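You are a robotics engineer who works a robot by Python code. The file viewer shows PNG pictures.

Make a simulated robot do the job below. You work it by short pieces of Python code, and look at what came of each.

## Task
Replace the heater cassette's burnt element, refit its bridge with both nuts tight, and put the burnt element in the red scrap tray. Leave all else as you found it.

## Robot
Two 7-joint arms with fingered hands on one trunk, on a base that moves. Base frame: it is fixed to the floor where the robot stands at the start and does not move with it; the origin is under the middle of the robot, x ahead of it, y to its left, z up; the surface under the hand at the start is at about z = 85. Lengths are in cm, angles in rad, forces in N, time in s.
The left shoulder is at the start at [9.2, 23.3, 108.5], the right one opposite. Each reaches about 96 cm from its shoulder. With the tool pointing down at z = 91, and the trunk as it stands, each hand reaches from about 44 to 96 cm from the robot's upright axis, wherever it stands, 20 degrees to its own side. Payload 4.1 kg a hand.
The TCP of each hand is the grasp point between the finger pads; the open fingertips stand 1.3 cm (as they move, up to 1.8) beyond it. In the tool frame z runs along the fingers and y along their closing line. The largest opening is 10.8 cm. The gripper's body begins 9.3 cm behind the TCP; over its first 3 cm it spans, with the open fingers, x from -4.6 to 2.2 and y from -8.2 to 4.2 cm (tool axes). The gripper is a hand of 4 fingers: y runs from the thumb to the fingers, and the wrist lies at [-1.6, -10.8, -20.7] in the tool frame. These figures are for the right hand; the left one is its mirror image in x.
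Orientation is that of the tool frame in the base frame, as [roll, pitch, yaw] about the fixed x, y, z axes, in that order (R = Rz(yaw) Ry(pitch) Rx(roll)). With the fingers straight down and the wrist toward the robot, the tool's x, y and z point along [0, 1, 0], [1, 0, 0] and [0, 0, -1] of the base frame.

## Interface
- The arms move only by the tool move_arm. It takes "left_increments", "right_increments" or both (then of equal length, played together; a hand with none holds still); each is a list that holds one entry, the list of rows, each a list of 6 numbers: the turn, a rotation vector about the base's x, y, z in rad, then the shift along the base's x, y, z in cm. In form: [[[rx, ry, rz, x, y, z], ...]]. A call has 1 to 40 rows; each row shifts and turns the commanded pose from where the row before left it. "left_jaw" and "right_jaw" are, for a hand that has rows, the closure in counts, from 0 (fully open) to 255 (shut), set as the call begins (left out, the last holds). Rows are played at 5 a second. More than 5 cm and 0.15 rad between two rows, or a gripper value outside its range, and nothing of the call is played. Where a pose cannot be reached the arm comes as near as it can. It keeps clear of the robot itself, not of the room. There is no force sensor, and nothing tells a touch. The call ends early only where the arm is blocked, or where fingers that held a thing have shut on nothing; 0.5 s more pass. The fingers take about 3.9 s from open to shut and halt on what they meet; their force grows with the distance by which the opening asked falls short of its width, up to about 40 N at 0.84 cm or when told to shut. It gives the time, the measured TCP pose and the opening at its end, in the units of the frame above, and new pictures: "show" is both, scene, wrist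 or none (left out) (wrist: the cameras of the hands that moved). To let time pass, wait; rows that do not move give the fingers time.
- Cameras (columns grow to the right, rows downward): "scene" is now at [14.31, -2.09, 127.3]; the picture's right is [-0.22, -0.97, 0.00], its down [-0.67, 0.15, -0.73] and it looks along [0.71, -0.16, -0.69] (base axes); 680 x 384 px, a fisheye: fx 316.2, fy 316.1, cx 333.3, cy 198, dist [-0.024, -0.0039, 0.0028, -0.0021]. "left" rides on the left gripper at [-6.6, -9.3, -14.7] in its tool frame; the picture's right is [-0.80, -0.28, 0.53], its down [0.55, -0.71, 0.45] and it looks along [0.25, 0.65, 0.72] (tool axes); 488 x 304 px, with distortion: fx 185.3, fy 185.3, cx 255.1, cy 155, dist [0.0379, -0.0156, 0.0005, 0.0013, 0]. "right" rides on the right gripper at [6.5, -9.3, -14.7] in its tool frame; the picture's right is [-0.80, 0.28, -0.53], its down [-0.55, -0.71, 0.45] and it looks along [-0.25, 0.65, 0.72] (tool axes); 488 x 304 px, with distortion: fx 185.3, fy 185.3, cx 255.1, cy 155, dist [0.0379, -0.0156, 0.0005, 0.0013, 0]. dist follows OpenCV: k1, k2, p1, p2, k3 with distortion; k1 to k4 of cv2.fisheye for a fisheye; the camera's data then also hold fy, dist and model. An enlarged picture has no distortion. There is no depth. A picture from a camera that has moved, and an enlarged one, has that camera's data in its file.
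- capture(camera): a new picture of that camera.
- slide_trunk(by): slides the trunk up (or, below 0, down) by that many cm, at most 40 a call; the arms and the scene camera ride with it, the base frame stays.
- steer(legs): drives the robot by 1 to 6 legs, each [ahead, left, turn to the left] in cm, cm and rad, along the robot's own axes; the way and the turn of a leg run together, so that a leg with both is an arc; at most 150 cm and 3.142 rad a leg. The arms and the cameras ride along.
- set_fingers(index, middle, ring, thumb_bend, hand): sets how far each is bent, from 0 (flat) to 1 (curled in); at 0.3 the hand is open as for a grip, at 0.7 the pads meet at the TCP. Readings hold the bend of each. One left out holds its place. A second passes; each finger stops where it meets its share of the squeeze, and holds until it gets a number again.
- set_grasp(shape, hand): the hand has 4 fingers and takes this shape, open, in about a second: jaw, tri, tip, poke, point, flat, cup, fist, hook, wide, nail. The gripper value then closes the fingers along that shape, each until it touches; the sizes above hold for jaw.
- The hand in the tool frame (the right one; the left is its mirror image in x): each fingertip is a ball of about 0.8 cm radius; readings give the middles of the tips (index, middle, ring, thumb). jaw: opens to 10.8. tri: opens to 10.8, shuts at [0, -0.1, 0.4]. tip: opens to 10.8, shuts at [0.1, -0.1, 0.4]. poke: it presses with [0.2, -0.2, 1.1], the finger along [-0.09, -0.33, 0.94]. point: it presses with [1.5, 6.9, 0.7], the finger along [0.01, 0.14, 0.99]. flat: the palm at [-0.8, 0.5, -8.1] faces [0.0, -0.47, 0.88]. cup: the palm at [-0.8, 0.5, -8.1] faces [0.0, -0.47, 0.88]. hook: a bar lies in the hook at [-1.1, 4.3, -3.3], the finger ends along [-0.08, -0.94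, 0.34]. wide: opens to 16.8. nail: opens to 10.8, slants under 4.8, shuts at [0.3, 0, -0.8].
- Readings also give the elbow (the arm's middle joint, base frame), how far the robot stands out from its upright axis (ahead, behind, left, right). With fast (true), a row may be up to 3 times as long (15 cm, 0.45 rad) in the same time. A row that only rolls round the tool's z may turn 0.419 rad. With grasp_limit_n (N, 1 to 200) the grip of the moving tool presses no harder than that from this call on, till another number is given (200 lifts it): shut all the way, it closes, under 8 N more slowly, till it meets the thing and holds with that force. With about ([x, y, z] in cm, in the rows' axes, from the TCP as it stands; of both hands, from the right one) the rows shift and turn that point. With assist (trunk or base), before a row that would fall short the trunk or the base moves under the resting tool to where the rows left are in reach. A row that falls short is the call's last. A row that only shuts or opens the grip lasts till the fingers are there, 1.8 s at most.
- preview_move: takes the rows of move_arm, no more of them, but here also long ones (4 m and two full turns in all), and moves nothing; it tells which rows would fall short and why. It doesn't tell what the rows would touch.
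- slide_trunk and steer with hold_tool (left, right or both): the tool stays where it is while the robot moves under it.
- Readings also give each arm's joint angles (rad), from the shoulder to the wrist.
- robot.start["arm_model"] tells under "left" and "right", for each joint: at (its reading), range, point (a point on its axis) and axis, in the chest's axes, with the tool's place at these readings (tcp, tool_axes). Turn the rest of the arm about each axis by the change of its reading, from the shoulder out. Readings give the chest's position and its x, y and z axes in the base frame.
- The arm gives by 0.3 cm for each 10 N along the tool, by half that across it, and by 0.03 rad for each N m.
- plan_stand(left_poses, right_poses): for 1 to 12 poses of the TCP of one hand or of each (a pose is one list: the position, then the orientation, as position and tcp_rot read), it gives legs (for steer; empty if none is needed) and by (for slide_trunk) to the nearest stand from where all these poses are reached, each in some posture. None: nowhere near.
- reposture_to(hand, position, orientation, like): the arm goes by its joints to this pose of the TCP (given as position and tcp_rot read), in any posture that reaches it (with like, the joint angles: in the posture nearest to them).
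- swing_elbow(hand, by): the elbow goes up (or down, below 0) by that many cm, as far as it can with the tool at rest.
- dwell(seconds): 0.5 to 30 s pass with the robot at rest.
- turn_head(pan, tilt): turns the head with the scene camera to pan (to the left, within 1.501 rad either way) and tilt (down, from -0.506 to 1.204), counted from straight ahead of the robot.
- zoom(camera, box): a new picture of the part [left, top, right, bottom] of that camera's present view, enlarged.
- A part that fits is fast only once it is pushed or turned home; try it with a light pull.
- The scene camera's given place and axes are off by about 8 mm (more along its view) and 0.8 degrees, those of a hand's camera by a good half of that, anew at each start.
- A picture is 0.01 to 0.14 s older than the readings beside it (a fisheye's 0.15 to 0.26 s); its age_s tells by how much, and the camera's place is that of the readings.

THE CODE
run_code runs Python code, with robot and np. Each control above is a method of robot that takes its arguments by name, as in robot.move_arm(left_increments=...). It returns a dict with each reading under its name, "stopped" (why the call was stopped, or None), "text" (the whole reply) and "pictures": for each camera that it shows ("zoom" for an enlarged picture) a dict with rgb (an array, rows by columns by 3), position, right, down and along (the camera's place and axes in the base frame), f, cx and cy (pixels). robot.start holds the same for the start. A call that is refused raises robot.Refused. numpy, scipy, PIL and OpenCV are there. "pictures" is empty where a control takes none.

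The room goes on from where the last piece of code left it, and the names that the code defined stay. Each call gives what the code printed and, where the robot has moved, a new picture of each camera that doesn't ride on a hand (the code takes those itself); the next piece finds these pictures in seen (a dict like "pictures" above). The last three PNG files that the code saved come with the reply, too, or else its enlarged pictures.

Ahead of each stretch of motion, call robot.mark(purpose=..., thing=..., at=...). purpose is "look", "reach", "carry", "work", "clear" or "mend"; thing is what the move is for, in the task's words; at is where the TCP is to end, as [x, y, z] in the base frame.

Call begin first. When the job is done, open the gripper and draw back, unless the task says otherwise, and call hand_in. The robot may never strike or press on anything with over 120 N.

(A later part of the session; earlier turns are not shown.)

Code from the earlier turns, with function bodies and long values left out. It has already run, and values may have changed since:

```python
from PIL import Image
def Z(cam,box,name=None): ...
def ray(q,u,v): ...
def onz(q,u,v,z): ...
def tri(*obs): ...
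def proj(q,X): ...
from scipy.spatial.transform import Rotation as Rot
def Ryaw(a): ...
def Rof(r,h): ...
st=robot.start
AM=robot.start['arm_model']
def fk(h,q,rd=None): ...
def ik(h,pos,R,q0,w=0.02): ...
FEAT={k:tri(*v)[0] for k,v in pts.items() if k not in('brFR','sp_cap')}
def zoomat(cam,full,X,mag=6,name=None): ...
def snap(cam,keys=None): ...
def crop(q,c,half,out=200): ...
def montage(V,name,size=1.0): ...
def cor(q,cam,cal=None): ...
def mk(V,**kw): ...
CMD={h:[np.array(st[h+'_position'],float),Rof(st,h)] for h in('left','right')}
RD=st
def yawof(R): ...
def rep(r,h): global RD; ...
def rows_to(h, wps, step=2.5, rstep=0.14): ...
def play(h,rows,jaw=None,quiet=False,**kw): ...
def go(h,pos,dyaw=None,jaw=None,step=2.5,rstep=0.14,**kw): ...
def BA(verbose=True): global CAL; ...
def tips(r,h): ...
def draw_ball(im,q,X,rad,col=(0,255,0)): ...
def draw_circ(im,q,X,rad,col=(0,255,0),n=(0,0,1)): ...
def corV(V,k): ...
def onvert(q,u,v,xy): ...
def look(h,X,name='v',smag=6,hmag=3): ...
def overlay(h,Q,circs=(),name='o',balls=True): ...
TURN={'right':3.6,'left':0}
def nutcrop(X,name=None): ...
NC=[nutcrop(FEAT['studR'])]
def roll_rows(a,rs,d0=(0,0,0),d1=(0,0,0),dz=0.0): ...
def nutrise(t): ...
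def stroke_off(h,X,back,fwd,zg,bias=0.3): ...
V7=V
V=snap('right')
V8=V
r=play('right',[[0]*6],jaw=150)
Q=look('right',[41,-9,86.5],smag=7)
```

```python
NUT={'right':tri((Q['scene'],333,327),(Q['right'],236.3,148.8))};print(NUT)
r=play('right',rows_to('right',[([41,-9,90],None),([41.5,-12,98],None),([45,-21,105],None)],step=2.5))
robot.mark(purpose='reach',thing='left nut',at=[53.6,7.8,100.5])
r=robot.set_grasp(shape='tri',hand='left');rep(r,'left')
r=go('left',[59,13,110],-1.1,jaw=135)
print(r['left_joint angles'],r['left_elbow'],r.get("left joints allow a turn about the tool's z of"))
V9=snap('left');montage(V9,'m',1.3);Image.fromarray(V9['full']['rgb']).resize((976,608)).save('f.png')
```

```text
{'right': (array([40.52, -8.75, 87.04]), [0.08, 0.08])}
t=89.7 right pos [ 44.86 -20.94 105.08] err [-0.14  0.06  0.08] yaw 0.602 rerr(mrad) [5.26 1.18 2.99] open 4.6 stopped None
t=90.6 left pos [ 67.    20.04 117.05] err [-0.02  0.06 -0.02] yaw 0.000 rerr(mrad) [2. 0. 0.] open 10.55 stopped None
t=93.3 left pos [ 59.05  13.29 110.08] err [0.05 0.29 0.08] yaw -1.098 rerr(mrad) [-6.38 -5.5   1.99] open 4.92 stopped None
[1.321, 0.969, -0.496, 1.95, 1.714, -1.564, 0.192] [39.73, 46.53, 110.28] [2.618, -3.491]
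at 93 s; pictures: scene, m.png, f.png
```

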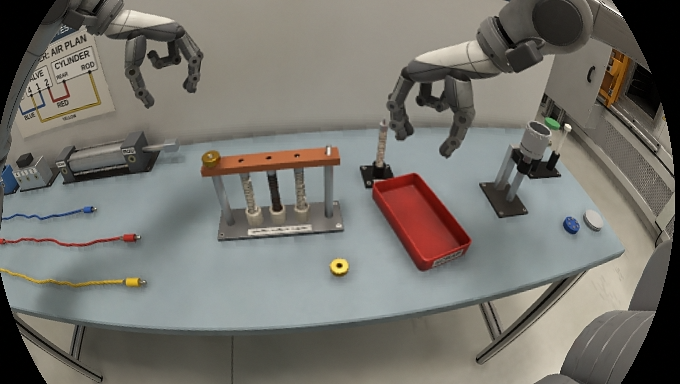

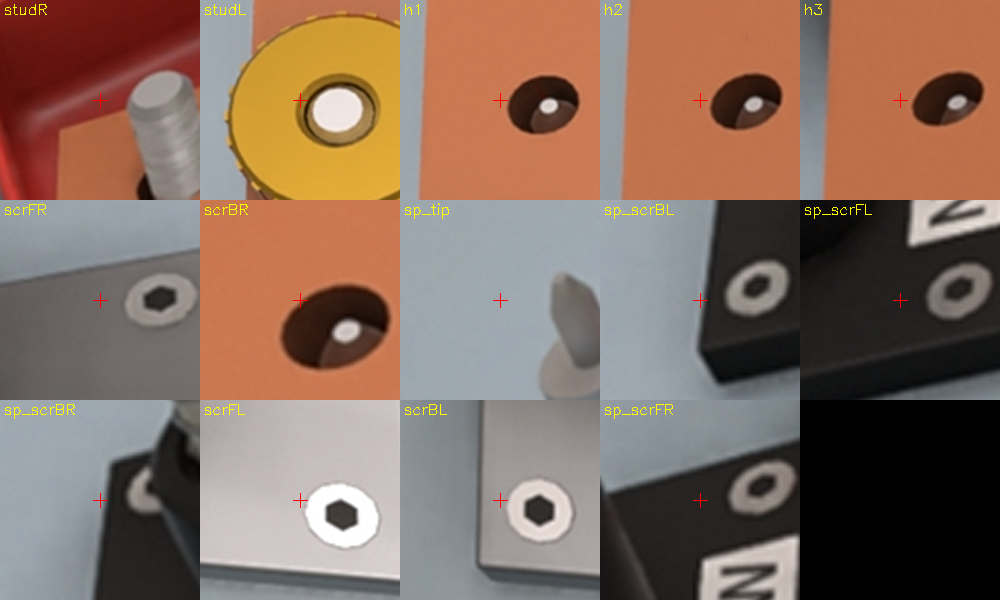

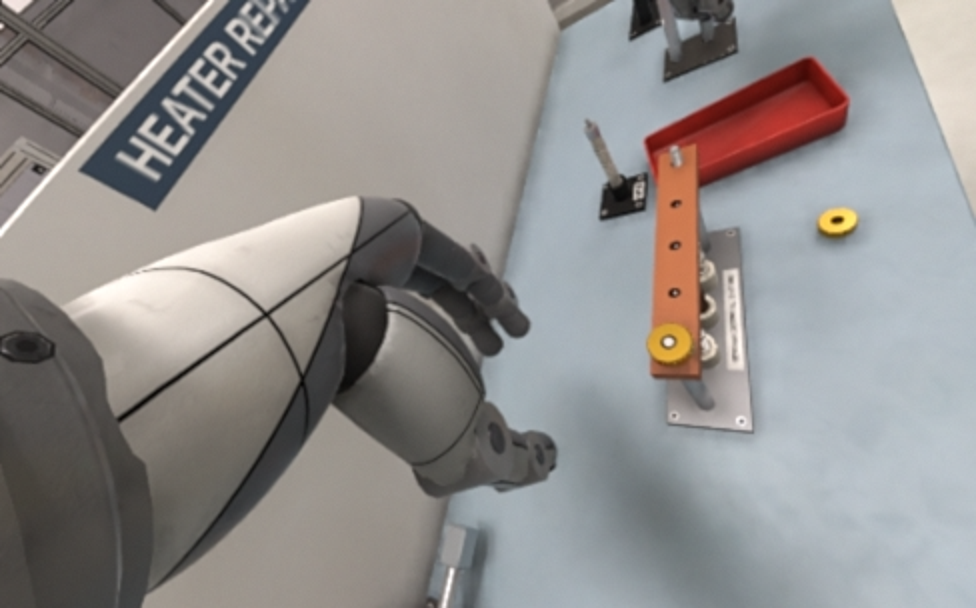

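```python
mk(V9,studR=(158.5,90),studL=(338,109.5),h1=(543.5,105),h2=(746,101.5),h3=(948,99),scrFR=(160,299),sp_tip=(561,275),sp_scrBL=(757,288),sp_scrFL=(959,290.5),scrFL=(342,514.5),scrBL=(539.5,509.5),sp_scrFR=(762,487.5))
BA(False)
r=go('left',[53.6,7.7,103.6],-2.3)
print(r['left_joint angles'],r['left_elbow'],r.get("left joints allow a turn about the tool's z of"))
V10=snap('left');montage(V10,'m',1.0);Image.fromarray(V10['full']['rgb']).resize((976,608)).save('f.png')
```

```text
t=97.1 left pos [ 53.48   7.78 103.83] err [-0.12  0.08  0.23] yaw 2.884 rerr(mrad) [-1.78  8.93  0.98] open 4.92 stopped None
[1.873, 0.71, -1.326, 1.506, 2.529, -2.005, -2.037] [43.4, 31.53, 123.94] [1.047, -2.618]
at 97 s; pictures: scene, m.png, f.png
```

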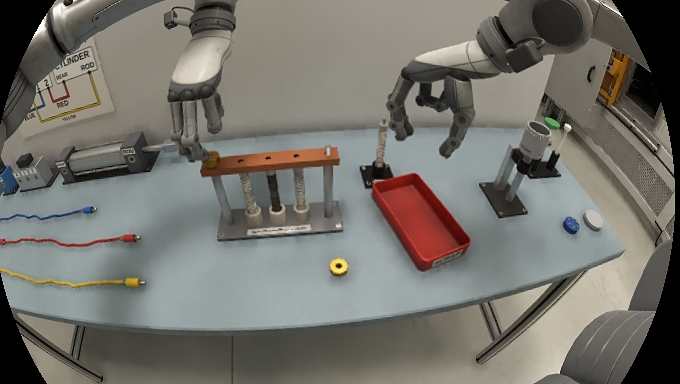

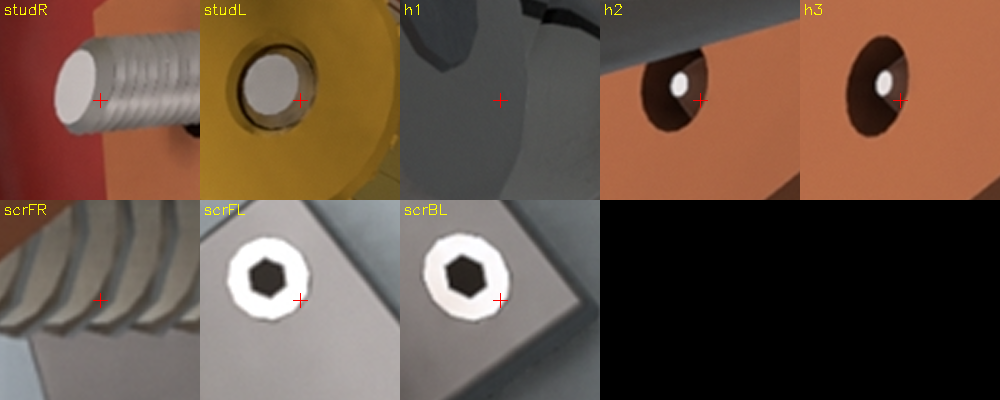

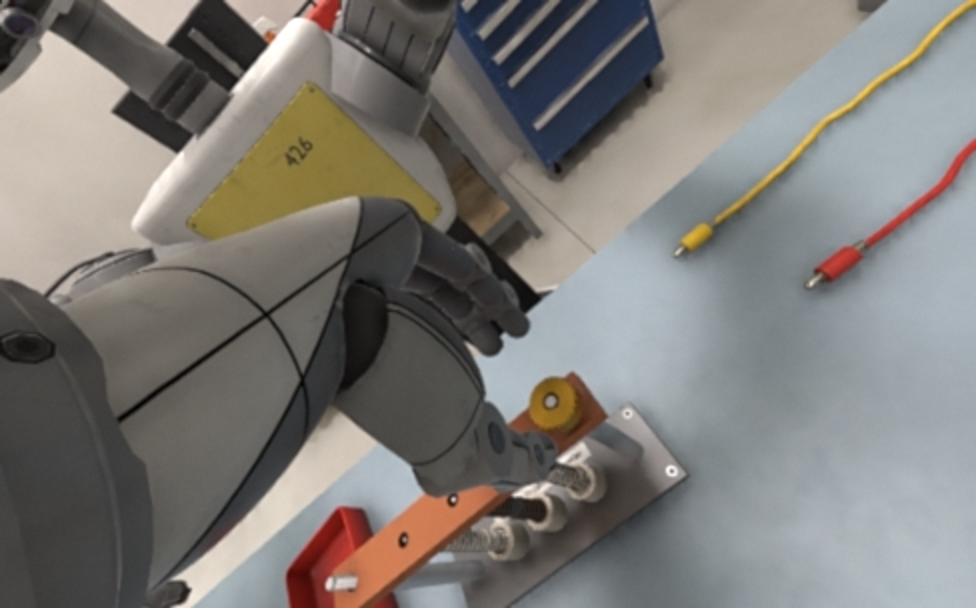

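```python
mk(V10,studR=(75,86),studL=(271,84),h3=(877.5,86),scrFL=(267.5,278),scrBL=(466,276.5))
BA()
def pv(h,rows): 
    t=robot.preview_move(**{h+'_increments':[[list(map(float,w)) for w in rows]]})['text'];print(t.split('\n')[0]);return t
pv('left',[[0,0,0,0,0,-3.1]]+[[0,0,0.25,0,0,0]]*22)
pv('left',[[0,0,0,0,0,-3.1]]+[[0,0,0.14,0,0,0]]*38)
pv('left',[[0,0,0,0,0,-3.1]]+[[0,0,0.28,0,0,0]]*16+[[0,0,-0.32,0,0,0]]*15);None
```

```text
cost 52.01876481101104
scene [-0.38 -0.14  0.87] [-12.85  -0.03 -12.53] sd [0.11 0.23 0.21] [2.49 2.22 1.81]
left [-0.31  0.08  0.3 ] [-11.22  -4.59  -6.28] sd [0.16 0.13 0.21] [1.19 1.12 1.09]
right [-0.06 -0.2   0.26] [ 0.32  0.95 -7.27] sd [0.15 0.13 0.21] [0.96 0.89 0.89]
h1 [53.19  3.38 99.14] [0.02 0.02 0.29]
h2 [52.82 -0.8  99.14] [0.02 0.02 0.29]
h3 [52.44 -4.98 99.14] [0.02 0.02 0.29]
scrBL [56.38  9.01 85.87] [0.03 0.03 0.29]
scrBR [ 54.54 -11.23  85.87] [0.02 0.02 0.29]
scrFL [51.02  9.5  85.87] [0.03 0.03 0.29]
scrFR [ 49.18 -10.73  85.87] [0.02 0.02 0.29]
sp_scrBL [ 63.5  -19.47  85.87] [0.03 0.03 0.29]
sp_scrBR [ 63.05 -24.24  85.87] [0.04 0.04 0.29]
sp_scrFL [ 58.73 -19.03  85.87] [0.03 0.03 0.29]
sp_scrFR [ 58.29 -23.8   85.87] [0.03 0.03 0.29]
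sp_tip [ 60.9  -21.64  98.95] [0.03 0.03 0.29]
studL [ 53.56   7.86 100.66] [0.02 0.02 0.29]
studR [ 51.99  -9.56 100.67] [0.02 0.02 0.29]
[]
[[-0.   -0.    0.   -0.09 -0.   -0.09]
 [ 0.03  0.01 -0.01 -1.19  0.71  0.26]
 [ 0.    0.03 -0.03 -0.92  0.69  0.68]
 [-0.05 -0.05 -0.   -0.21 -0.91  1.39]
 [ 0.06  0.   -0.01  0.66  2.34  0.46]
 [ 0.    0.02  0.02 -0.63  0.11 -2.16]
 [-0.02  0.02 -0.01  1.09 -1.33 -0.1 ]
 [-0.03 -0.    0.01  0.29 -0.91  0.01]
 [-0.04 -0.05  0.02  1.49 -2.13 -1.41]
 [ 0.04  0.02  0.01 -0.78  1.35  0.61]]
every row is in reach
every row is in reach
every row is in reach
at 97 s; pictures: scene
```

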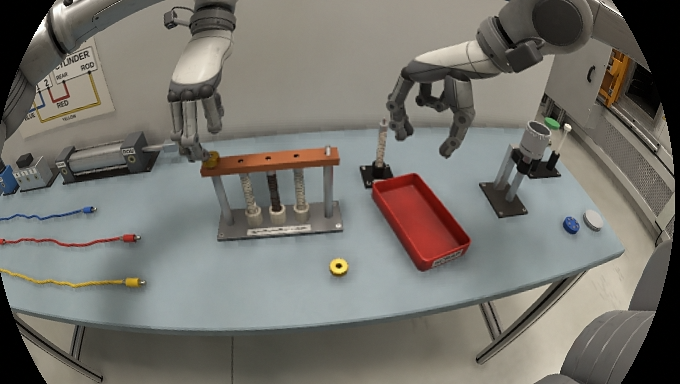

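```python
NC.append(nutcrop(FEAT['studL']))
r=go('left',[53.62,7.8,100.38],step=1.0)
r=play('left',[[0]*6],jaw=255,grasp_limit_n=25)
cL=FEAT['studL']
print(r['left_fingertips']);T=tips(r,'left');print(T,np.linalg.norm(T[:,:2]-cL[:2],axis=1))
assert 1.6<r['left_opening']<2.7 and r['left_position'][2]<100.75
robot.mark(purpose='work',thing='left nut',at=[53.6,7.8,101])
r=play('left',roll_rows(2.0,0.16,(0,0,0.08),(0,0,0.04)));TURN['left']+=2.0
print(r['left_joint angles'],r['left_elbow'],r.get("left joints allow a turn about the tool's z of"))
Q=look('left',cL,smag=10)
```

```text
t=98.3 left pos [ 53.38   7.78 100.37] err [-0.24 -0.02 -0.01] yaw 2.883 rerr(mrad) [1.58 5.98 0.  ] open 4.92 stopped None
t=100.6 left pos [ 53.52   7.99 100.35] err [-0.1   0.19 -0.03] yaw 2.883 rerr(mrad) [1.58 5.98 0.  ] open 1.54 stopped None
[[-0.89, 1.32, 0.52], [0.97, 1.36, 0.37], [2.73, -0.73, -6.67], [0.11, -2.24, 0.31]]
[[ 52.47   9.19  99.84]
 [ 51.96   7.4   99.99]
 [ 53.56   5.16 107.02]
 [ 55.66   7.31 100.03]] [1.72 1.66 2.7  2.17]
Traceback (most recent call last):
  File "code35", line 6, in <module>
    assert 1.6<r['left_opening']<2.7 and r['left_position'][2]<100.75
           ^^^^^^^^^^^^^^^^^^^^^^^^^^^^^^^^^^^^^^^^^^^^^^^^^^^^^^^^^^
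AssertionError
at 101 s; pictures: scene, 274_zoom.png
```

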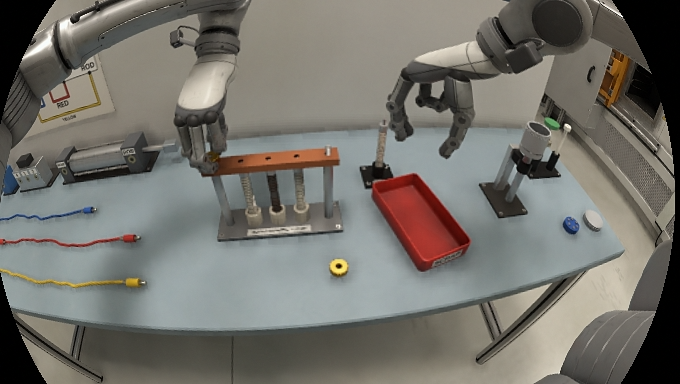

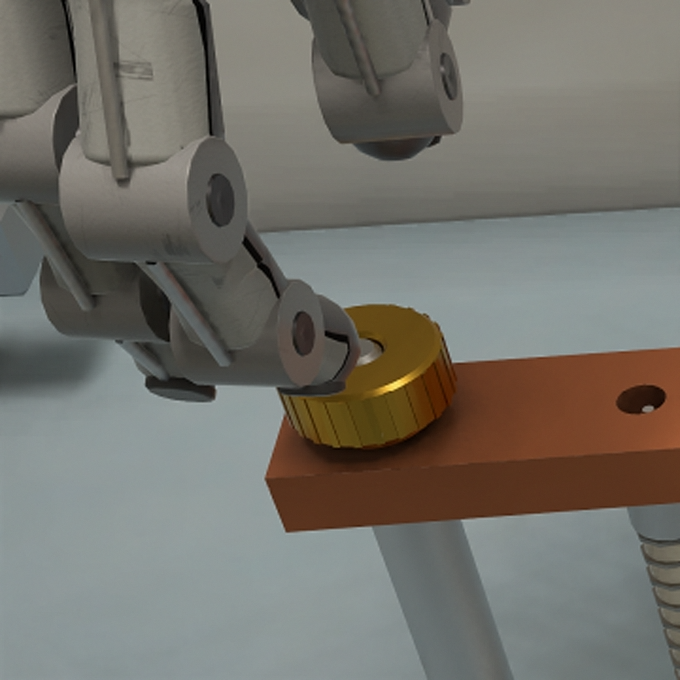

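```python
Q=look('left',cL,smag=10)
```

```text
at 101 s; pictures: v_scene.png, v_left.png
```

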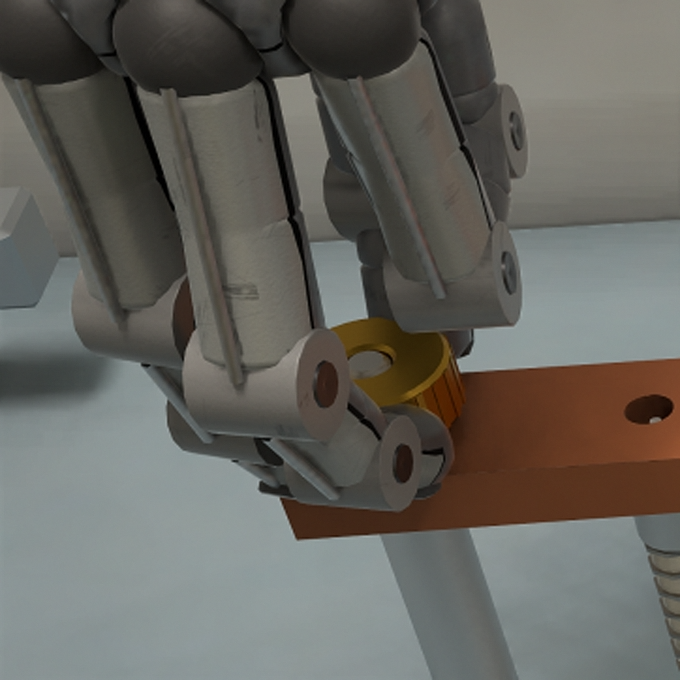

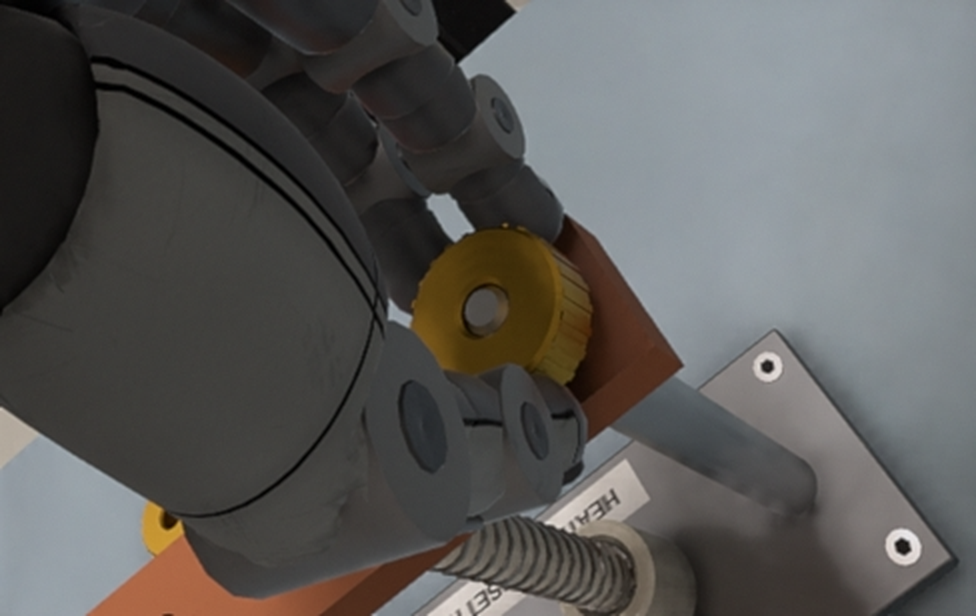

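```python
robot.mark(purpose='work',thing='left nut',at=[53.6,7.8,101])
r=play('left',[[0,0,0,0.04,0,0.25]]);print(r['left_fingertips'])
r=play('left',roll_rows(2.0,0.16,(0,0,0.0),(0,0,0.02)));TURN['left']+=2.0
print(r['left_fingertips'])
print(r['left_joint angles'],r['left_elbow'],r.get("left joints allow a turn about the tool's z of"))
Q=look('left',cL,smag=10)
```

```text
t=101.3 left pos [ 53.42   7.75 100.46] err [-0.24 -0.05 -0.17] yaw 2.886 rerr(mrad) [2.08 7.92 3.  ] open 1.44 stopped None
[[-1.12, 1.37, 0.44], [0.97, 1.36, 0.37], [2.79, -0.39, -7.03], [0.17, -2.16, 0.29]]
t=104.4 left pos [ 53.59   7.77 100.61] err [-0.07 -0.03 -0.04] yaw -1.403 rerr(mrad) [-4.13 -0.71 -3.  ] open 1.43 stopped None
[[-0.91, 1.29, 0.52], [1.09, 1.34, 0.41], [2.79, -0.39, -7.03], [0.11, -1.97, 0.3]]
[2.086, 1.173, -1.758, 2.112, 2.262, -0.674, -0.321] [32.59, 45.36, 129.83] [3.142, -0.349]
at 104 s; pictures: scene, v_scene.png, v_left.png
```

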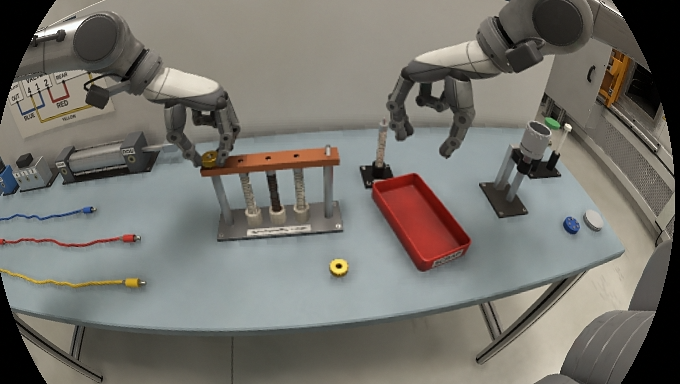

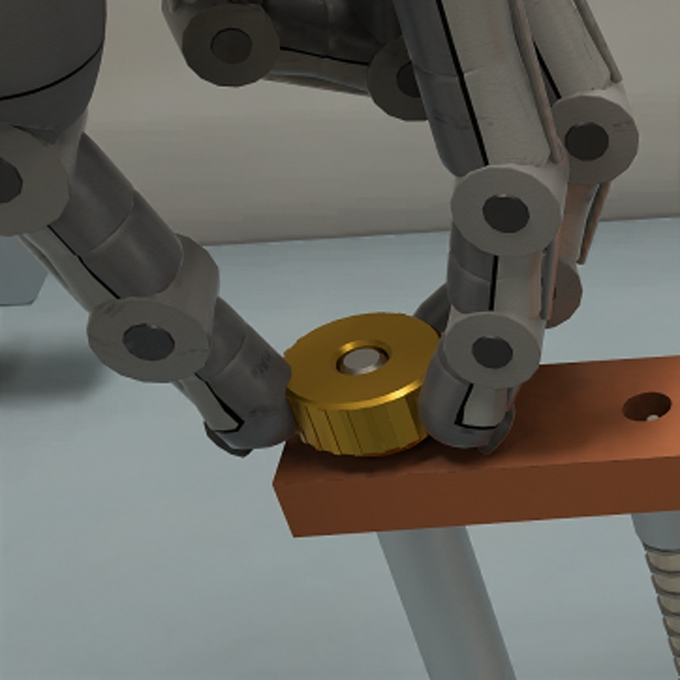

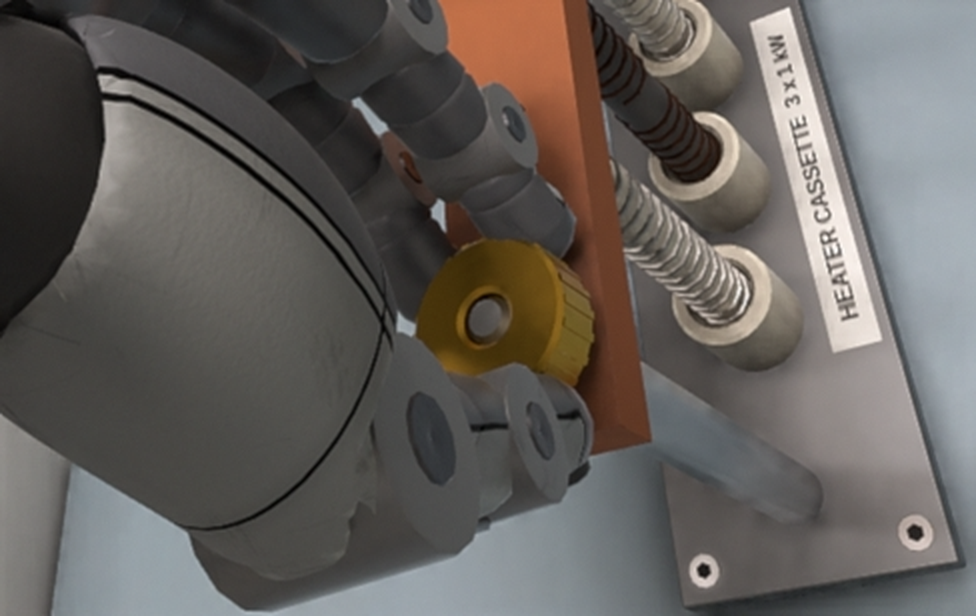

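```python
rows=roll_rows(2.6,0.14,(0,0,0.0),(0,0,0.0),dz=0.12)
t=pv('left',rows)
if t.startswith('every row'):
    r=play('left',rows);TURN['left']+=2.6
    print(r['left_fingertips'])
    print(r['left_joint angles'],r['left_elbow'],r.get("left joints allow a turn about the tool's z of"))
    NC.append(nutcrop(cL));print(nutrise(NC[-2]),nutrise(NC[-1]))
    Q=look('left',cL,smag=10)
    Image.fromarray(np.hstack(NC[-2:])).save('nc.png')
```

```text
every row is in reach
t=108.7 left pos [ 54.05   7.79 100.86] err [ 0.39 -0.01  0.09] yaw 1.196 rerr(mrad) [ -1.97 -11.04  -3.99] open 1.03 stopped None
[[-0.73, 1.34, 0.63], [0.78, 1.63, 0.53], [2.79, -0.39, -7.03], [0.11, -1.97, 0.3]]
[2.506, 0.604, -2.096, 2.068, 2.046, -1.363, 2.665] [31.69, 22.44, 140.67] [2.094, -1.047]
0.08139534883720931 0.11627906976744186
at 109 s; pictures: scene, v_scene.png, v_left.png, nc.png
```

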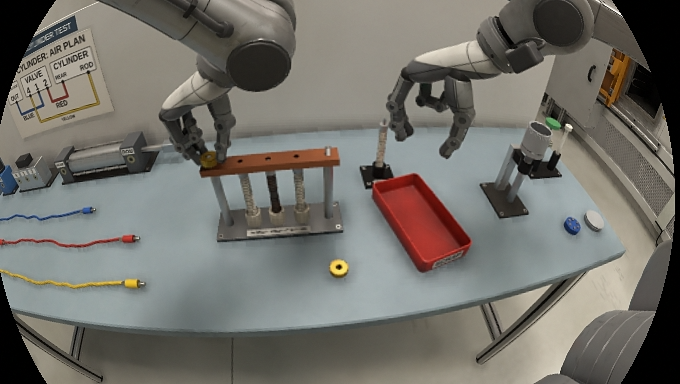

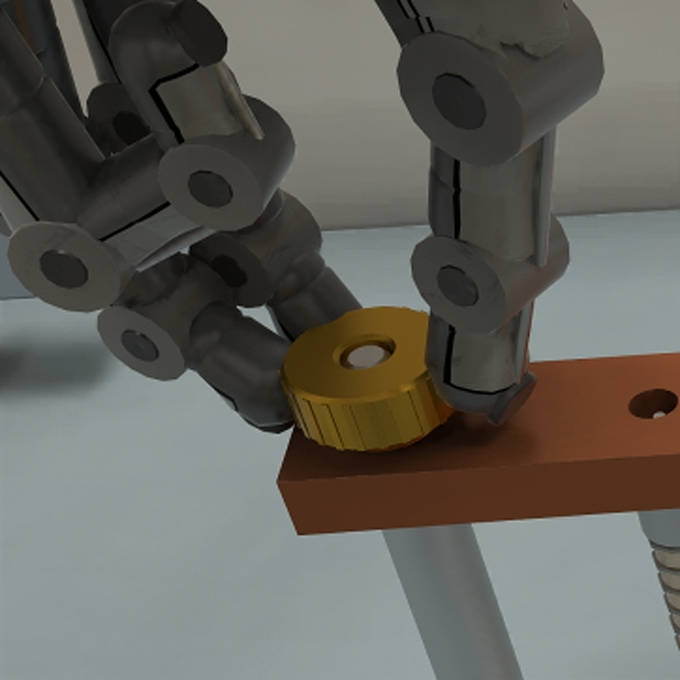

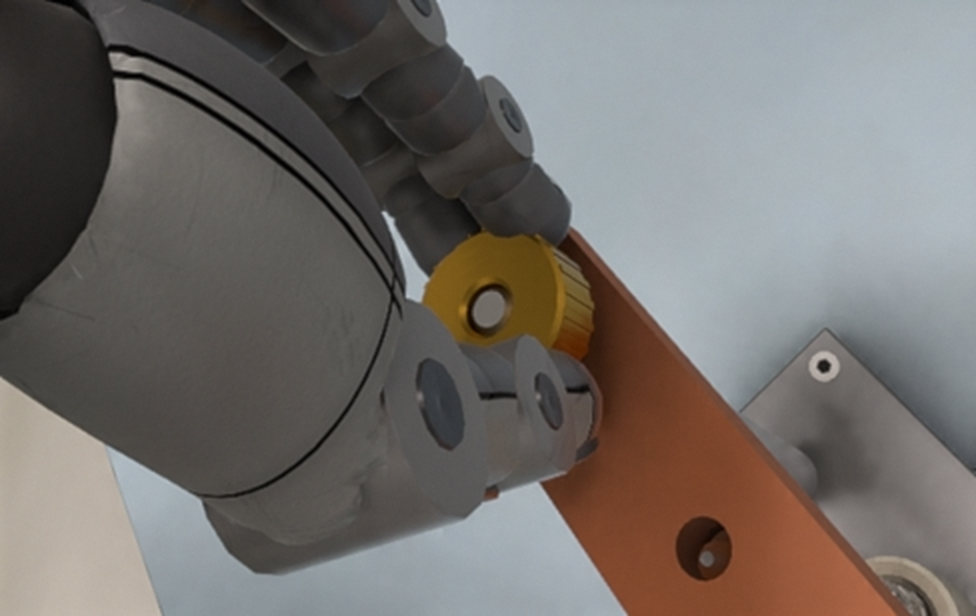

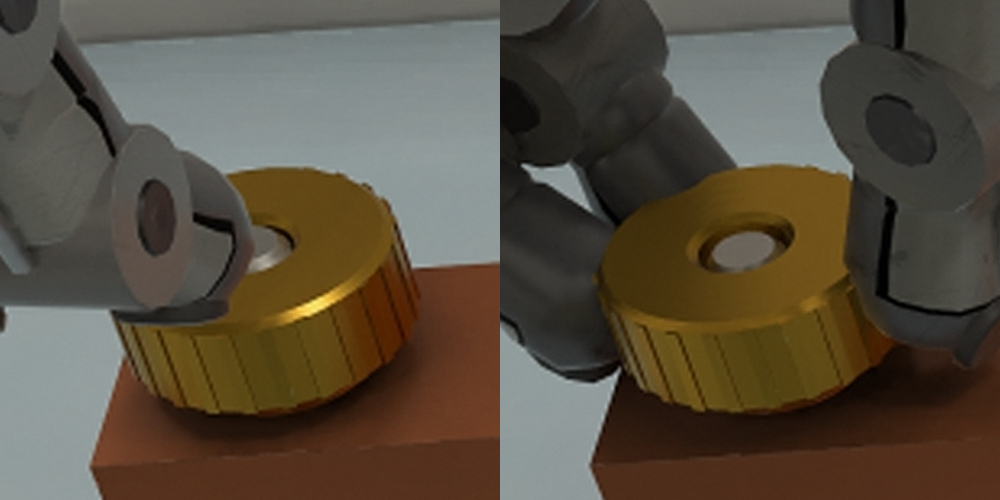

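```python
def jac(h,q):
    p,R,_=fk(h,q,RD);J=np.zeros((6,7))
    for i in range(7):
        dq=q.copy();dq[i]+=1e-5;p2,R2,_=fk(h,dq,RD)
        J[:3,i]=(p2-p)/1e-5;J[3:,i]=Rot.from_matrix(R2@R.T).as_rotvec()/1e-5
    return J
def sim_roll(h,q,a,n=None,show=8):
    q=np.array(q,float);n=n or int(abs(a)/0.05);p0,R0_,_=fk(h,q,RD);rg=np.array(AM[h]['range']);y0=yawof(R0_)
    for k in range(1,n+1):
        Rt=Rot.from_rotvec([0,0,a*k/n]).as_matrix()@R0_;q0=q.copy()
        q,e=ik(h,p0-(np.array(RD['chest position'])-st['chest position']),Rt,q0)
        if k%show==0 or k==n: print('%.2f'%(y0+a*k/n),q,'dq',np.abs(q-q0).max()/abs(a/n),'elbow',fk(h,q)[2][3],round(e,2))
    return q
q=sim_roll('left',RD['left_joint angles'],-4.6)
print('lower elbow')
q=np.array(RD['left_joint angles'])
for _ in range(400):
    nv=np.linalg.svd(jac('left',q))[2][-1]
    if fk('left',q+1e-3*nv)[2][3][2]>fk('left',q)[2][3][2]: nv=-nv
    if abs((q+0.005*nv)[5])>2.0 or abs((q+0.005*nv)[6])>2.97: break
    q=q+0.005*nv
print(q,fk('left',q)[2][3])
q=sim_roll('left',q,-4.3)
q=sim_roll('left',q,4.3)
```

```text
0.79 [ 2.5   0.72 -2.1   2.23  1.77 -1.23  2.47] dq 0.7112164137632773 elbow [ 31.17  26.92 141.09] 0.0
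0.39 [ 2.47  0.86 -2.12  2.35  1.48 -1.09  2.24] dq 0.6636081476166923 elbow [ 30.77  32.32 140.16] 0.0
-0.02 [ 2.42  1.   -2.14  2.4   1.27 -0.91  1.92] dq 0.8861491754899261 elbow [ 30.38  37.86 138.11] 0.0
-0.42 [ 2.37  1.11 -2.16  2.39  1.22 -0.67  1.5 ] dq 1.2069762202093708 elbow [ 29.66  41.83 136.18] 0.0
-0.83 [ 2.36  1.14 -2.16  2.32  1.54 -0.44  0.83] dq 2.1891598469555684 elbow [ 29.18  42.97 135.7 ] 0.0
-1.23 [ 2.13  1.19 -1.82  2.17  2.1  -0.61 -0.03] dq 1.774747301655951 elbow [ 31.83  45.49 130.94] 0.0
-1.63 [ 1.93  1.14 -1.56  1.99  2.39 -0.89 -0.6 ] dq 1.1868899198391183 elbow [ 35.15  45.47 126.74] 0.0
-2.04 [ 1.83  1.04 -1.42  1.81  2.51 -1.19 -1.01] dq 0.8780459660354296 elbow [ 38.38  43.25 124.13] 0.0
-2.44 [ 1.79  0.92 -1.34  1.66  2.56 -1.48 -1.33] dq 0.7344023058446307 elbow [ 41.16  39.89 122.49] 0.0
-2.85 [ 1.78  0.81 -1.29  1.56  2.54 -1.74 -1.61] dq 0.6816520638088067 elbow [ 43.21  36.23 121.48] 0.0
-3.25 [ 1.77  0.72 -1.26  1.53  2.48 -1.96 -1.88] dq 0.6751163519542 elbow [ 44.49  33.06 120.81] 0.0
-3.40 [ 1.79  0.7  -1.27  1.54  2.46 -2.01 -2.  ] dq 1.0527022394018317 elbow [ 44.63  32.02 121.22] 0.0
lower elbow
[ 1.93  0.75 -1.41  2.09  1.8  -2.    2.87] [ 42.49  32.51 126.06]
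0.79 [ 1.88  0.83 -1.38  2.24  1.57 -1.9   2.53] dq 0.8825748829042583 elbow [ 41.87  35.92 124.99] 0.0
0.39 [ 1.82  0.94 -1.35  2.35  1.37 -1.74  2.16] dq 0.9559633653179955 elbow [ 40.61  40.08 123.54] 0.0
-0.02 [ 1.74  1.05 -1.31  2.4   1.25 -1.51  1.75] dq 1.0371695892335135 elbow [ 38.73  44.36 121.72] 0.0
-0.42 [ 1.66  1.15 -1.26  2.39  1.27 -1.25  1.3 ] dq 1.1751267936309766 elbow [ 36.66  47.75 120.13] 0.0
-0.83 [ 1.61  1.2  -1.21  2.32  1.47 -1.03  0.77] dq 1.4152772970342398 elbow [ 35.42  49.47 119.19] 0.0
-1.23 [ 1.56  1.18 -1.12  2.19  1.81 -1.    0.17] dq 1.4836190306980745 elbow [ 35.97  49.33 118.04] 0.0
-1.64 [ 1.51  1.09 -1.01  2.01  2.1  -1.16 -0.36] dq 1.1775810961130269 elbow [ 38.18  47.53 116.09] 0.0
-2.04 [ 1.5   0.97 -0.94  1.84  2.26 -1.41 -0.77] dq 0.9044304855581728 elbow [ 40.9   44.35 114.5 ] 0.0
-2.44 [ 1.51  0.85 -0.91  1.69  2.34 -1.68 -1.1 ] dq 0.7532558746822964 elbow [ 43.34  40.4  113.66] 0.0
-2.85 [ 1.53  0.73 -0.9   1.59  2.37 -1.93 -1.39] dq 0.6824155803232134 elbow [ 45.13  36.37 113.3 ] 0.0
-3.10 [ 1.61  0.71 -1.01  1.55  2.41 -2.01 -1.63] dq 1.272759962543173 elbow [ 45.41  34.43 115.67] 0.0
-2.70 [ 1.6   0.81 -1.03  1.61  2.42 -1.77 -1.35] dq 0.6951069861208714 elbow [ 43.98  38.12 116.04] 0.0
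-2.29 [ 1.59  0.93 -1.06  1.73  2.39 -1.51 -1.06] dq 0.7789101551932734 elbow [ 41.8   42.12 116.79] 0.0
-1.89 [ 1.6   1.06 -1.12  1.9   2.29 -1.23 -0.7 ] dq 0.966003867631537 elbow [ 39.03  45.71 118.2 ] 0.0
-1.48 [ 1.66  1.16 -1.22  2.08  2.08 -0.98 -0.24] dq 1.3175880364427062 elbow [ 36.18  48.2  120.31] 0.0
-1.08 [ 1.73  1.23 -1.35  2.25  1.72 -0.86  0.38] dq 1.6479051280119998 elbow [ 34.3   49.25 122.14] 0.0
-0.67 [ 1.77  1.22 -1.41  2.36  1.37 -0.98  1.01] dq 1.4136198248000604 elbow [ 34.44  48.77 122.79] 0.0
-0.27 [ 1.82  1.14 -1.44  2.41  1.24 -1.24  1.51] dq 1.1381709810972656 elbow [ 36.05  46.39 123.93] 0.0
0.14 [ 1.89  1.03 -1.48  2.4   1.29 -1.49  1.94] dq 0.9933792860576495 elbow [ 38.02  42.44 125.83] 0.0
0.54 [ 1.97  0.92 -1.51  2.32  1.46 -1.69  2.32] dq 0.8885349513275604 elbow [ 39.55  37.89 127.71] 0.0
0.94 [ 2.02  0.81 -1.54  2.19  1.69 -1.82  2.65] dq 0.7919362615674582 elbow [ 40.48  33.69 129.02] 0.0
1.20 [ 2.05  0.75 -1.56  2.09  1.83 -1.87  2.85] dq 0.7398133505770357 elbow [ 40.84  31.49 129.53] 0.0
at 109 s; pictures: none, as the robot has not moved
```

```python
r=play('left',[[0]*6],jaw=150)
r=robot.swing_elbow(hand='left',by=-14);rep(r,'left');print(r['left_joint angles'],r['left_elbow'])
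def lrows(y0,y1,fast,slow,d0=(0,0,0),d1=(0,0,0)):
    s=np.sign(y1-y0);a=y0+s*.14;b=y1-s*.14
    ys=np.linspace(a,b,400);w=1/(fast-(fast-slow)*np.exp(-((ys+1.05)/0.85)**2));tt=np.r_[0,np.cumsum(w[1:]*abs(ys[1]-ys[0]))]
    n=int(np.ceil(tt[-1]));k=np.interp(np.linspace(0,tt[-1],n+1),tt,ys)
    return [[0,0,s*.14,*d0]]+[[0,0,d,0,0,0] for d in np.diff(k)]+[[0,0,s*.14,*d1]]
print(CMD['left'][0])
r=play('left',lrows(1.2,-2.9,0.35,0.2,(0,0,0.1),(-0.03,0.02,100.55-CMD['left'][0][2]-0.1)))
print(r['left_joint angles'],r['left_elbow'])
r=play('left',[[0]*6],jaw=255,grasp_limit_n=20)
print(r['left_fingertips'])
Q=look('left',cL,smag=10)
```

```text
t=110.4 left pos [ 53.37   7.89 100.92] err [-0.29  0.09  0.15] yaw 1.198 rerr(mrad) [ 0. -0. -2.] open 4.44 stopped None
t=111.9 left pos [ 53.36   7.9  100.94] err [-0.3   0.1   0.17] yaw 1.198 rerr(mrad) [ 1.31 -2.66 -2.  ] open 4.39 stopped None
[1.976, 0.752, -1.463, 2.093, 1.822, -1.953, 2.864] [41.89, 32.17, 127.26]
[ 53.66   7.8  100.77]
t=115.5 left pos [ 53.49   7.84 100.73] err [-0.14  0.02  0.18] yaw -2.901 rerr(mrad) [-6.35  0.69 -1.01] open 4.39 stopped None
[1.644, 0.784, -1.084, 1.59, 2.449, -1.84, -1.538] [44.21, 36.74, 117.1]
t=117.4 left pos [ 53.43   7.89 100.76] err [-0.2   0.07  0.21] yaw -2.898 rerr(mrad) [1.42 2.6  2.  ] open 1.73 stopped None
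[[-1.0, 1.29, 0.5], [0.98, 1.53, 0.36], [2.75, -0.74, -6.6], [0.15, -2.06, 0.26]]
at 117 s; pictures: scene, v_scene.png, v_left.png
```

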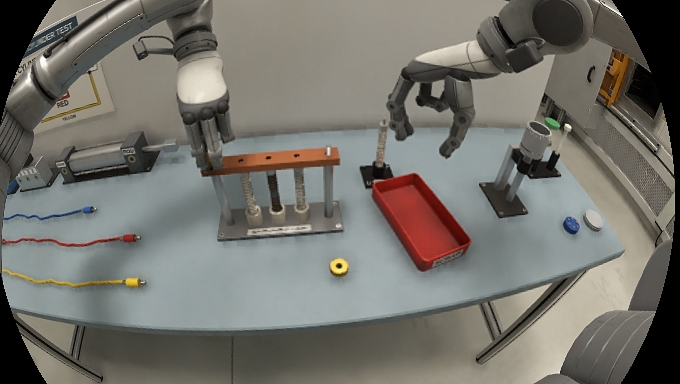

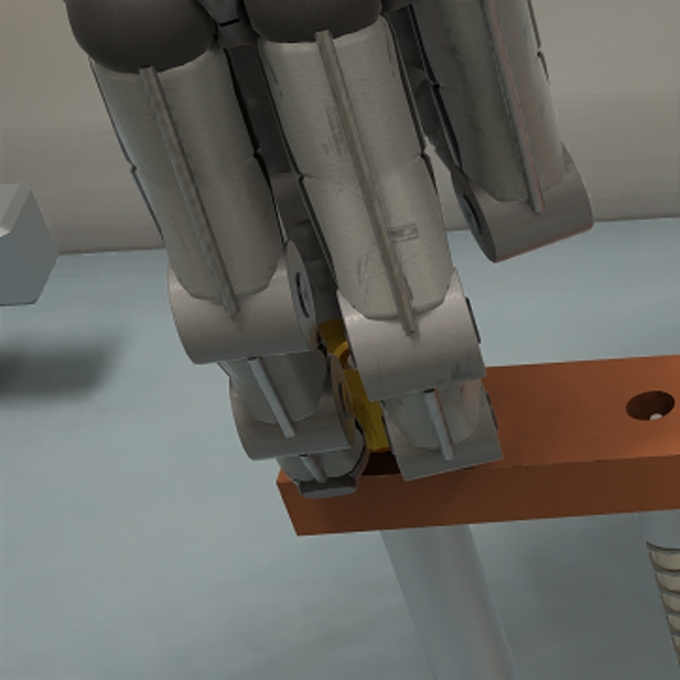

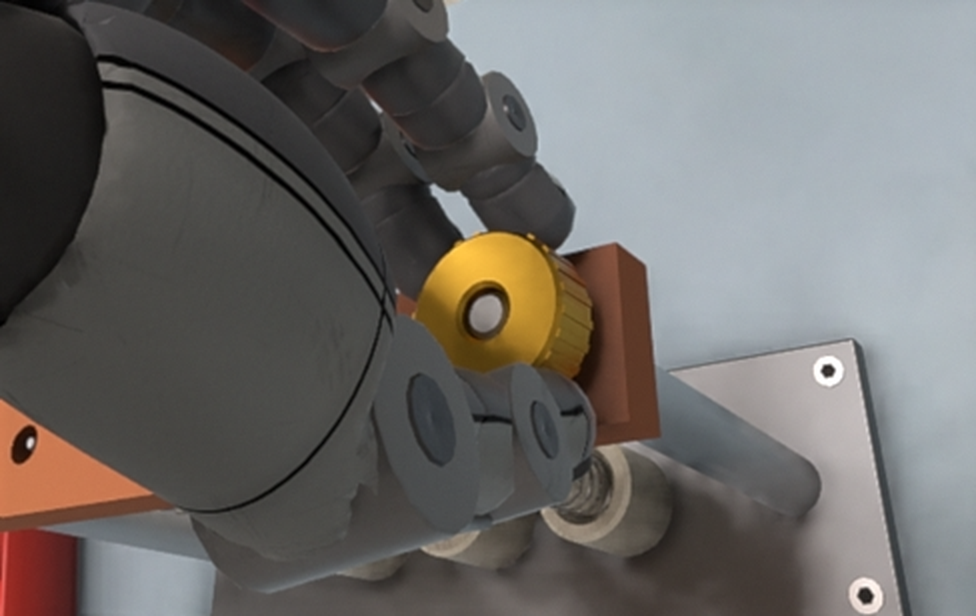

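```python
r=play('left',lrows(-2.9,1.1,0.25,0.13,(0,0,0.0),(0,0,0.05)));TURN['left']+=4.0
print(r['left_fingertips'],r['left_joint angles'],r['left_elbow'])
NC.append(nutcrop(cL));print(TURN['left']/2/np.pi*.125,nutrise(NC[-1])-0.05)
Q=look('left',cL,smag=10)
Image.fromarray(np.hstack(NC[-2:])).save('nc.png')
```

```text
t=122.3 left pos [ 53.74   7.91 100.8 ] err [0.11 0.09 0.2 ] yaw 1.096 rerr(mrad) [ 1.43 -8.59 -3.98] open 1.52 stopped None
[[-1.21, 1.38, 0.53], [0.88, 1.63, 0.48], [2.79, -0.56, -7.11], [0.12, -1.86, 0.29]] [2.175, 0.763, -1.703, 2.133, 1.824, -1.709, 2.742] [38.55, 30.75, 133.38]
0.17109156382378748 0.17093023255813955
at 122 s; pictures: scene, v_scene.png, v_left.png, nc.png
```

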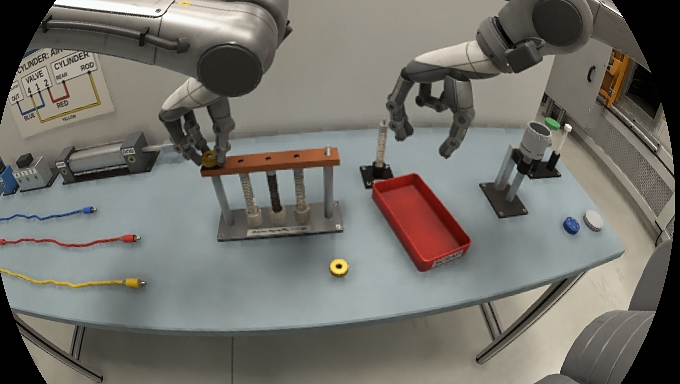

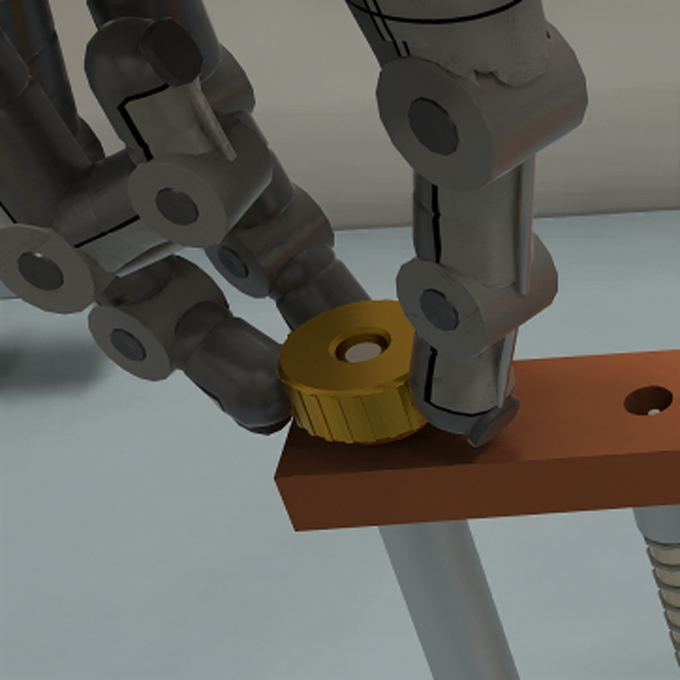

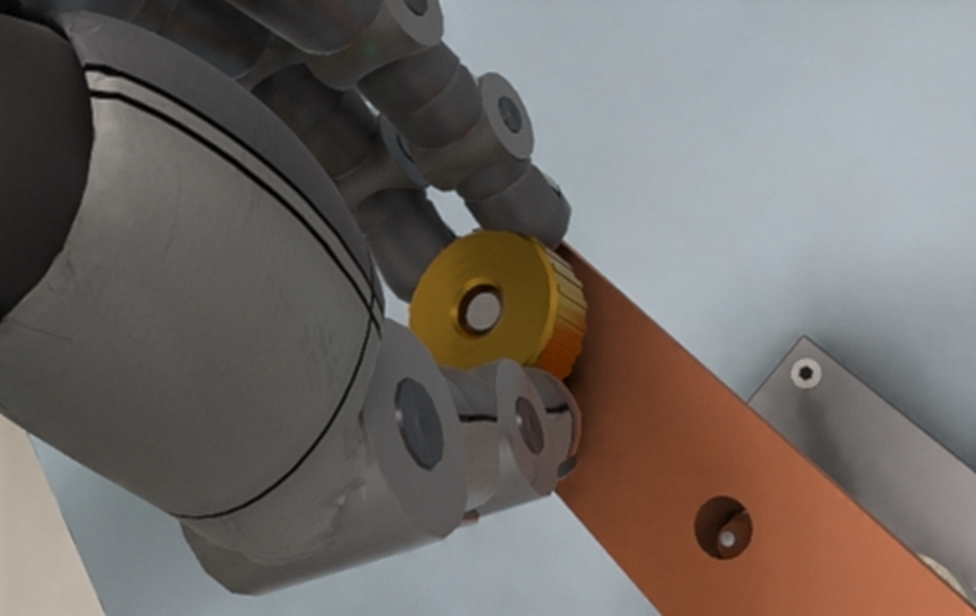

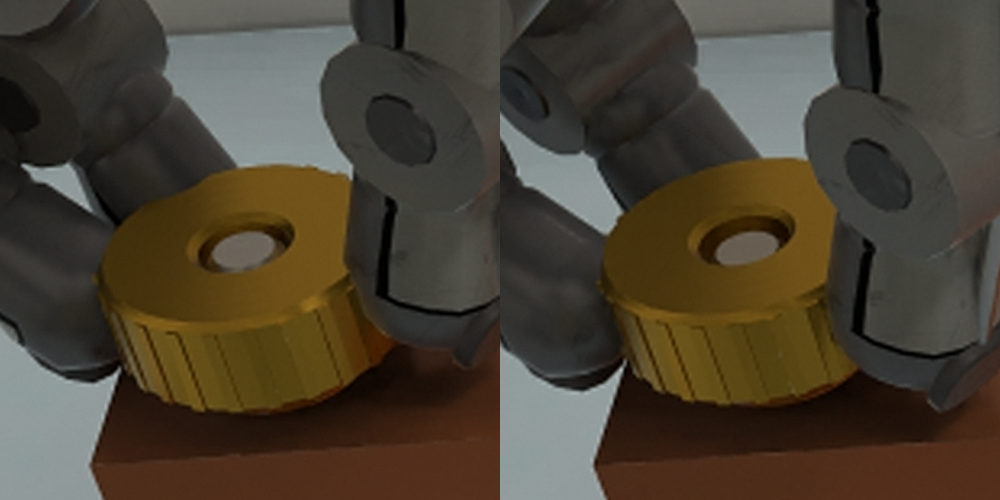

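```python
YL=1.1
def stroke_L(y0,y1,zg,bias):
    global YL
    play('left',[[0]*6],jaw=152)
    play('left',lrows(YL,y0,0.38,0.2,(0,0,0.1),(0,0,zg-CMD['left'][0][2]-0.1)))
    r=play('left',[[0]*6],jaw=255,grasp_limit_n=20);YL=y0
    assert 1.3<r['left_opening']<2.6 and not r['stopped']
    r=play('left',lrows(y0,y1,0.26,0.11,(0,0,bias*.3),(0,0,bias*.7)));TURN['left']+=y1-y0;YL=y1
    print(r['left_fingertips'],r['left_joint angles'],r['left_elbow'])
    NC.append(nutcrop(cL));z=nutrise(NC[-1])-0.05;print('expected',TURN['left']/2/np.pi*.125,'seen',z)
    return z,r
z,r=stroke_L(-3.3,1.2,100.62,0.08)
if r['left_opening']>1.2 and abs(z-TURN['left']/2/np.pi*.125)<0.08:
    z,r=stroke_L(-3.3,1.2,100.7,0.1)
Q=look('left',cL,smag=10)
Image.fromarray(np.hstack(NC[-2:])).save('nc.png')
```

```text
t=123.8 left pos [ 53.43   8.02 100.76] err [-0.2   0.2   0.16] yaw 1.096 rerr(mrad) [ 2.69  0.87 -4.  ] open 4.33 stopped None
t=127.5 left pos [ 53.52   8.02 100.74] err [-0.11  0.2   0.12] yaw 2.981 rerr(mrad) [-5.93  7.22 -2.02] open 4.37 stopped None
t=129.5 left pos [ 53.64   7.93 100.8 ] err [0.01 0.11 0.18] yaw 2.988 rerr(mrad) [0.96 6.11 5.  ] open 1.95 stopped None
t=135.0 left pos [ 53.64   7.91 100.77] err [0.01 0.09 0.07] yaw 1.196 rerr(mrad) [ 3.33 -0.23 -4.  ] open 1.75 stopped None
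[[-1.01, 1.48, 0.35], [0.91, 1.45, 0.45], [2.66, -0.39, -7.12], [0.11, -2.11, 0.38]] [2.382, 0.672, -1.948, 2.075, 1.977, -1.511, 2.723] [34.44, 25.62, 138.09]
expected 0.2606162193129786 seen 0.22906976744186047
t=136.6 left pos [ 53.48   8.01 100.8 ] err [-0.15  0.19  0.1 ] yaw 1.196 rerr(mrad) [ 5.92  0.91 -4.01] open 4.52 stopped None
t=140.6 left pos [ 53.53   7.99 100.8 ] err [-0.1   0.17  0.1 ] yaw 2.983 rerr(mrad) [-4.95  7.05 -0.02] open 4.52 stopped None
t=142.7 left pos [ 53.55   8.   100.84] err [-0.08  0.18  0.14] yaw 2.983 rerr(mrad) [-1.83  7.57 -0.01] open 1.98 stopped None
t=148.2 left pos [ 53.61   7.92 100.97] err [-0.02  0.1   0.17] yaw 1.195 rerr(mrad) [-0.73 -1.86 -5.  ] open 1.85 stopped None
[[-1.07, 1.5, 0.34], [0.92, 1.49, 0.4], [2.7, -0.37, -7.13], [0.08, -2.0, 0.17]] [2.496, 0.609, -2.086, 2.066, 2.047, -1.375, 2.662] [32.09, 22.93, 140.55]
expected 0.35014087480216977 seen 0.32209302325581396
at 148 s; pictures: scene, v_scene.png, v_left.png, nc.png
```

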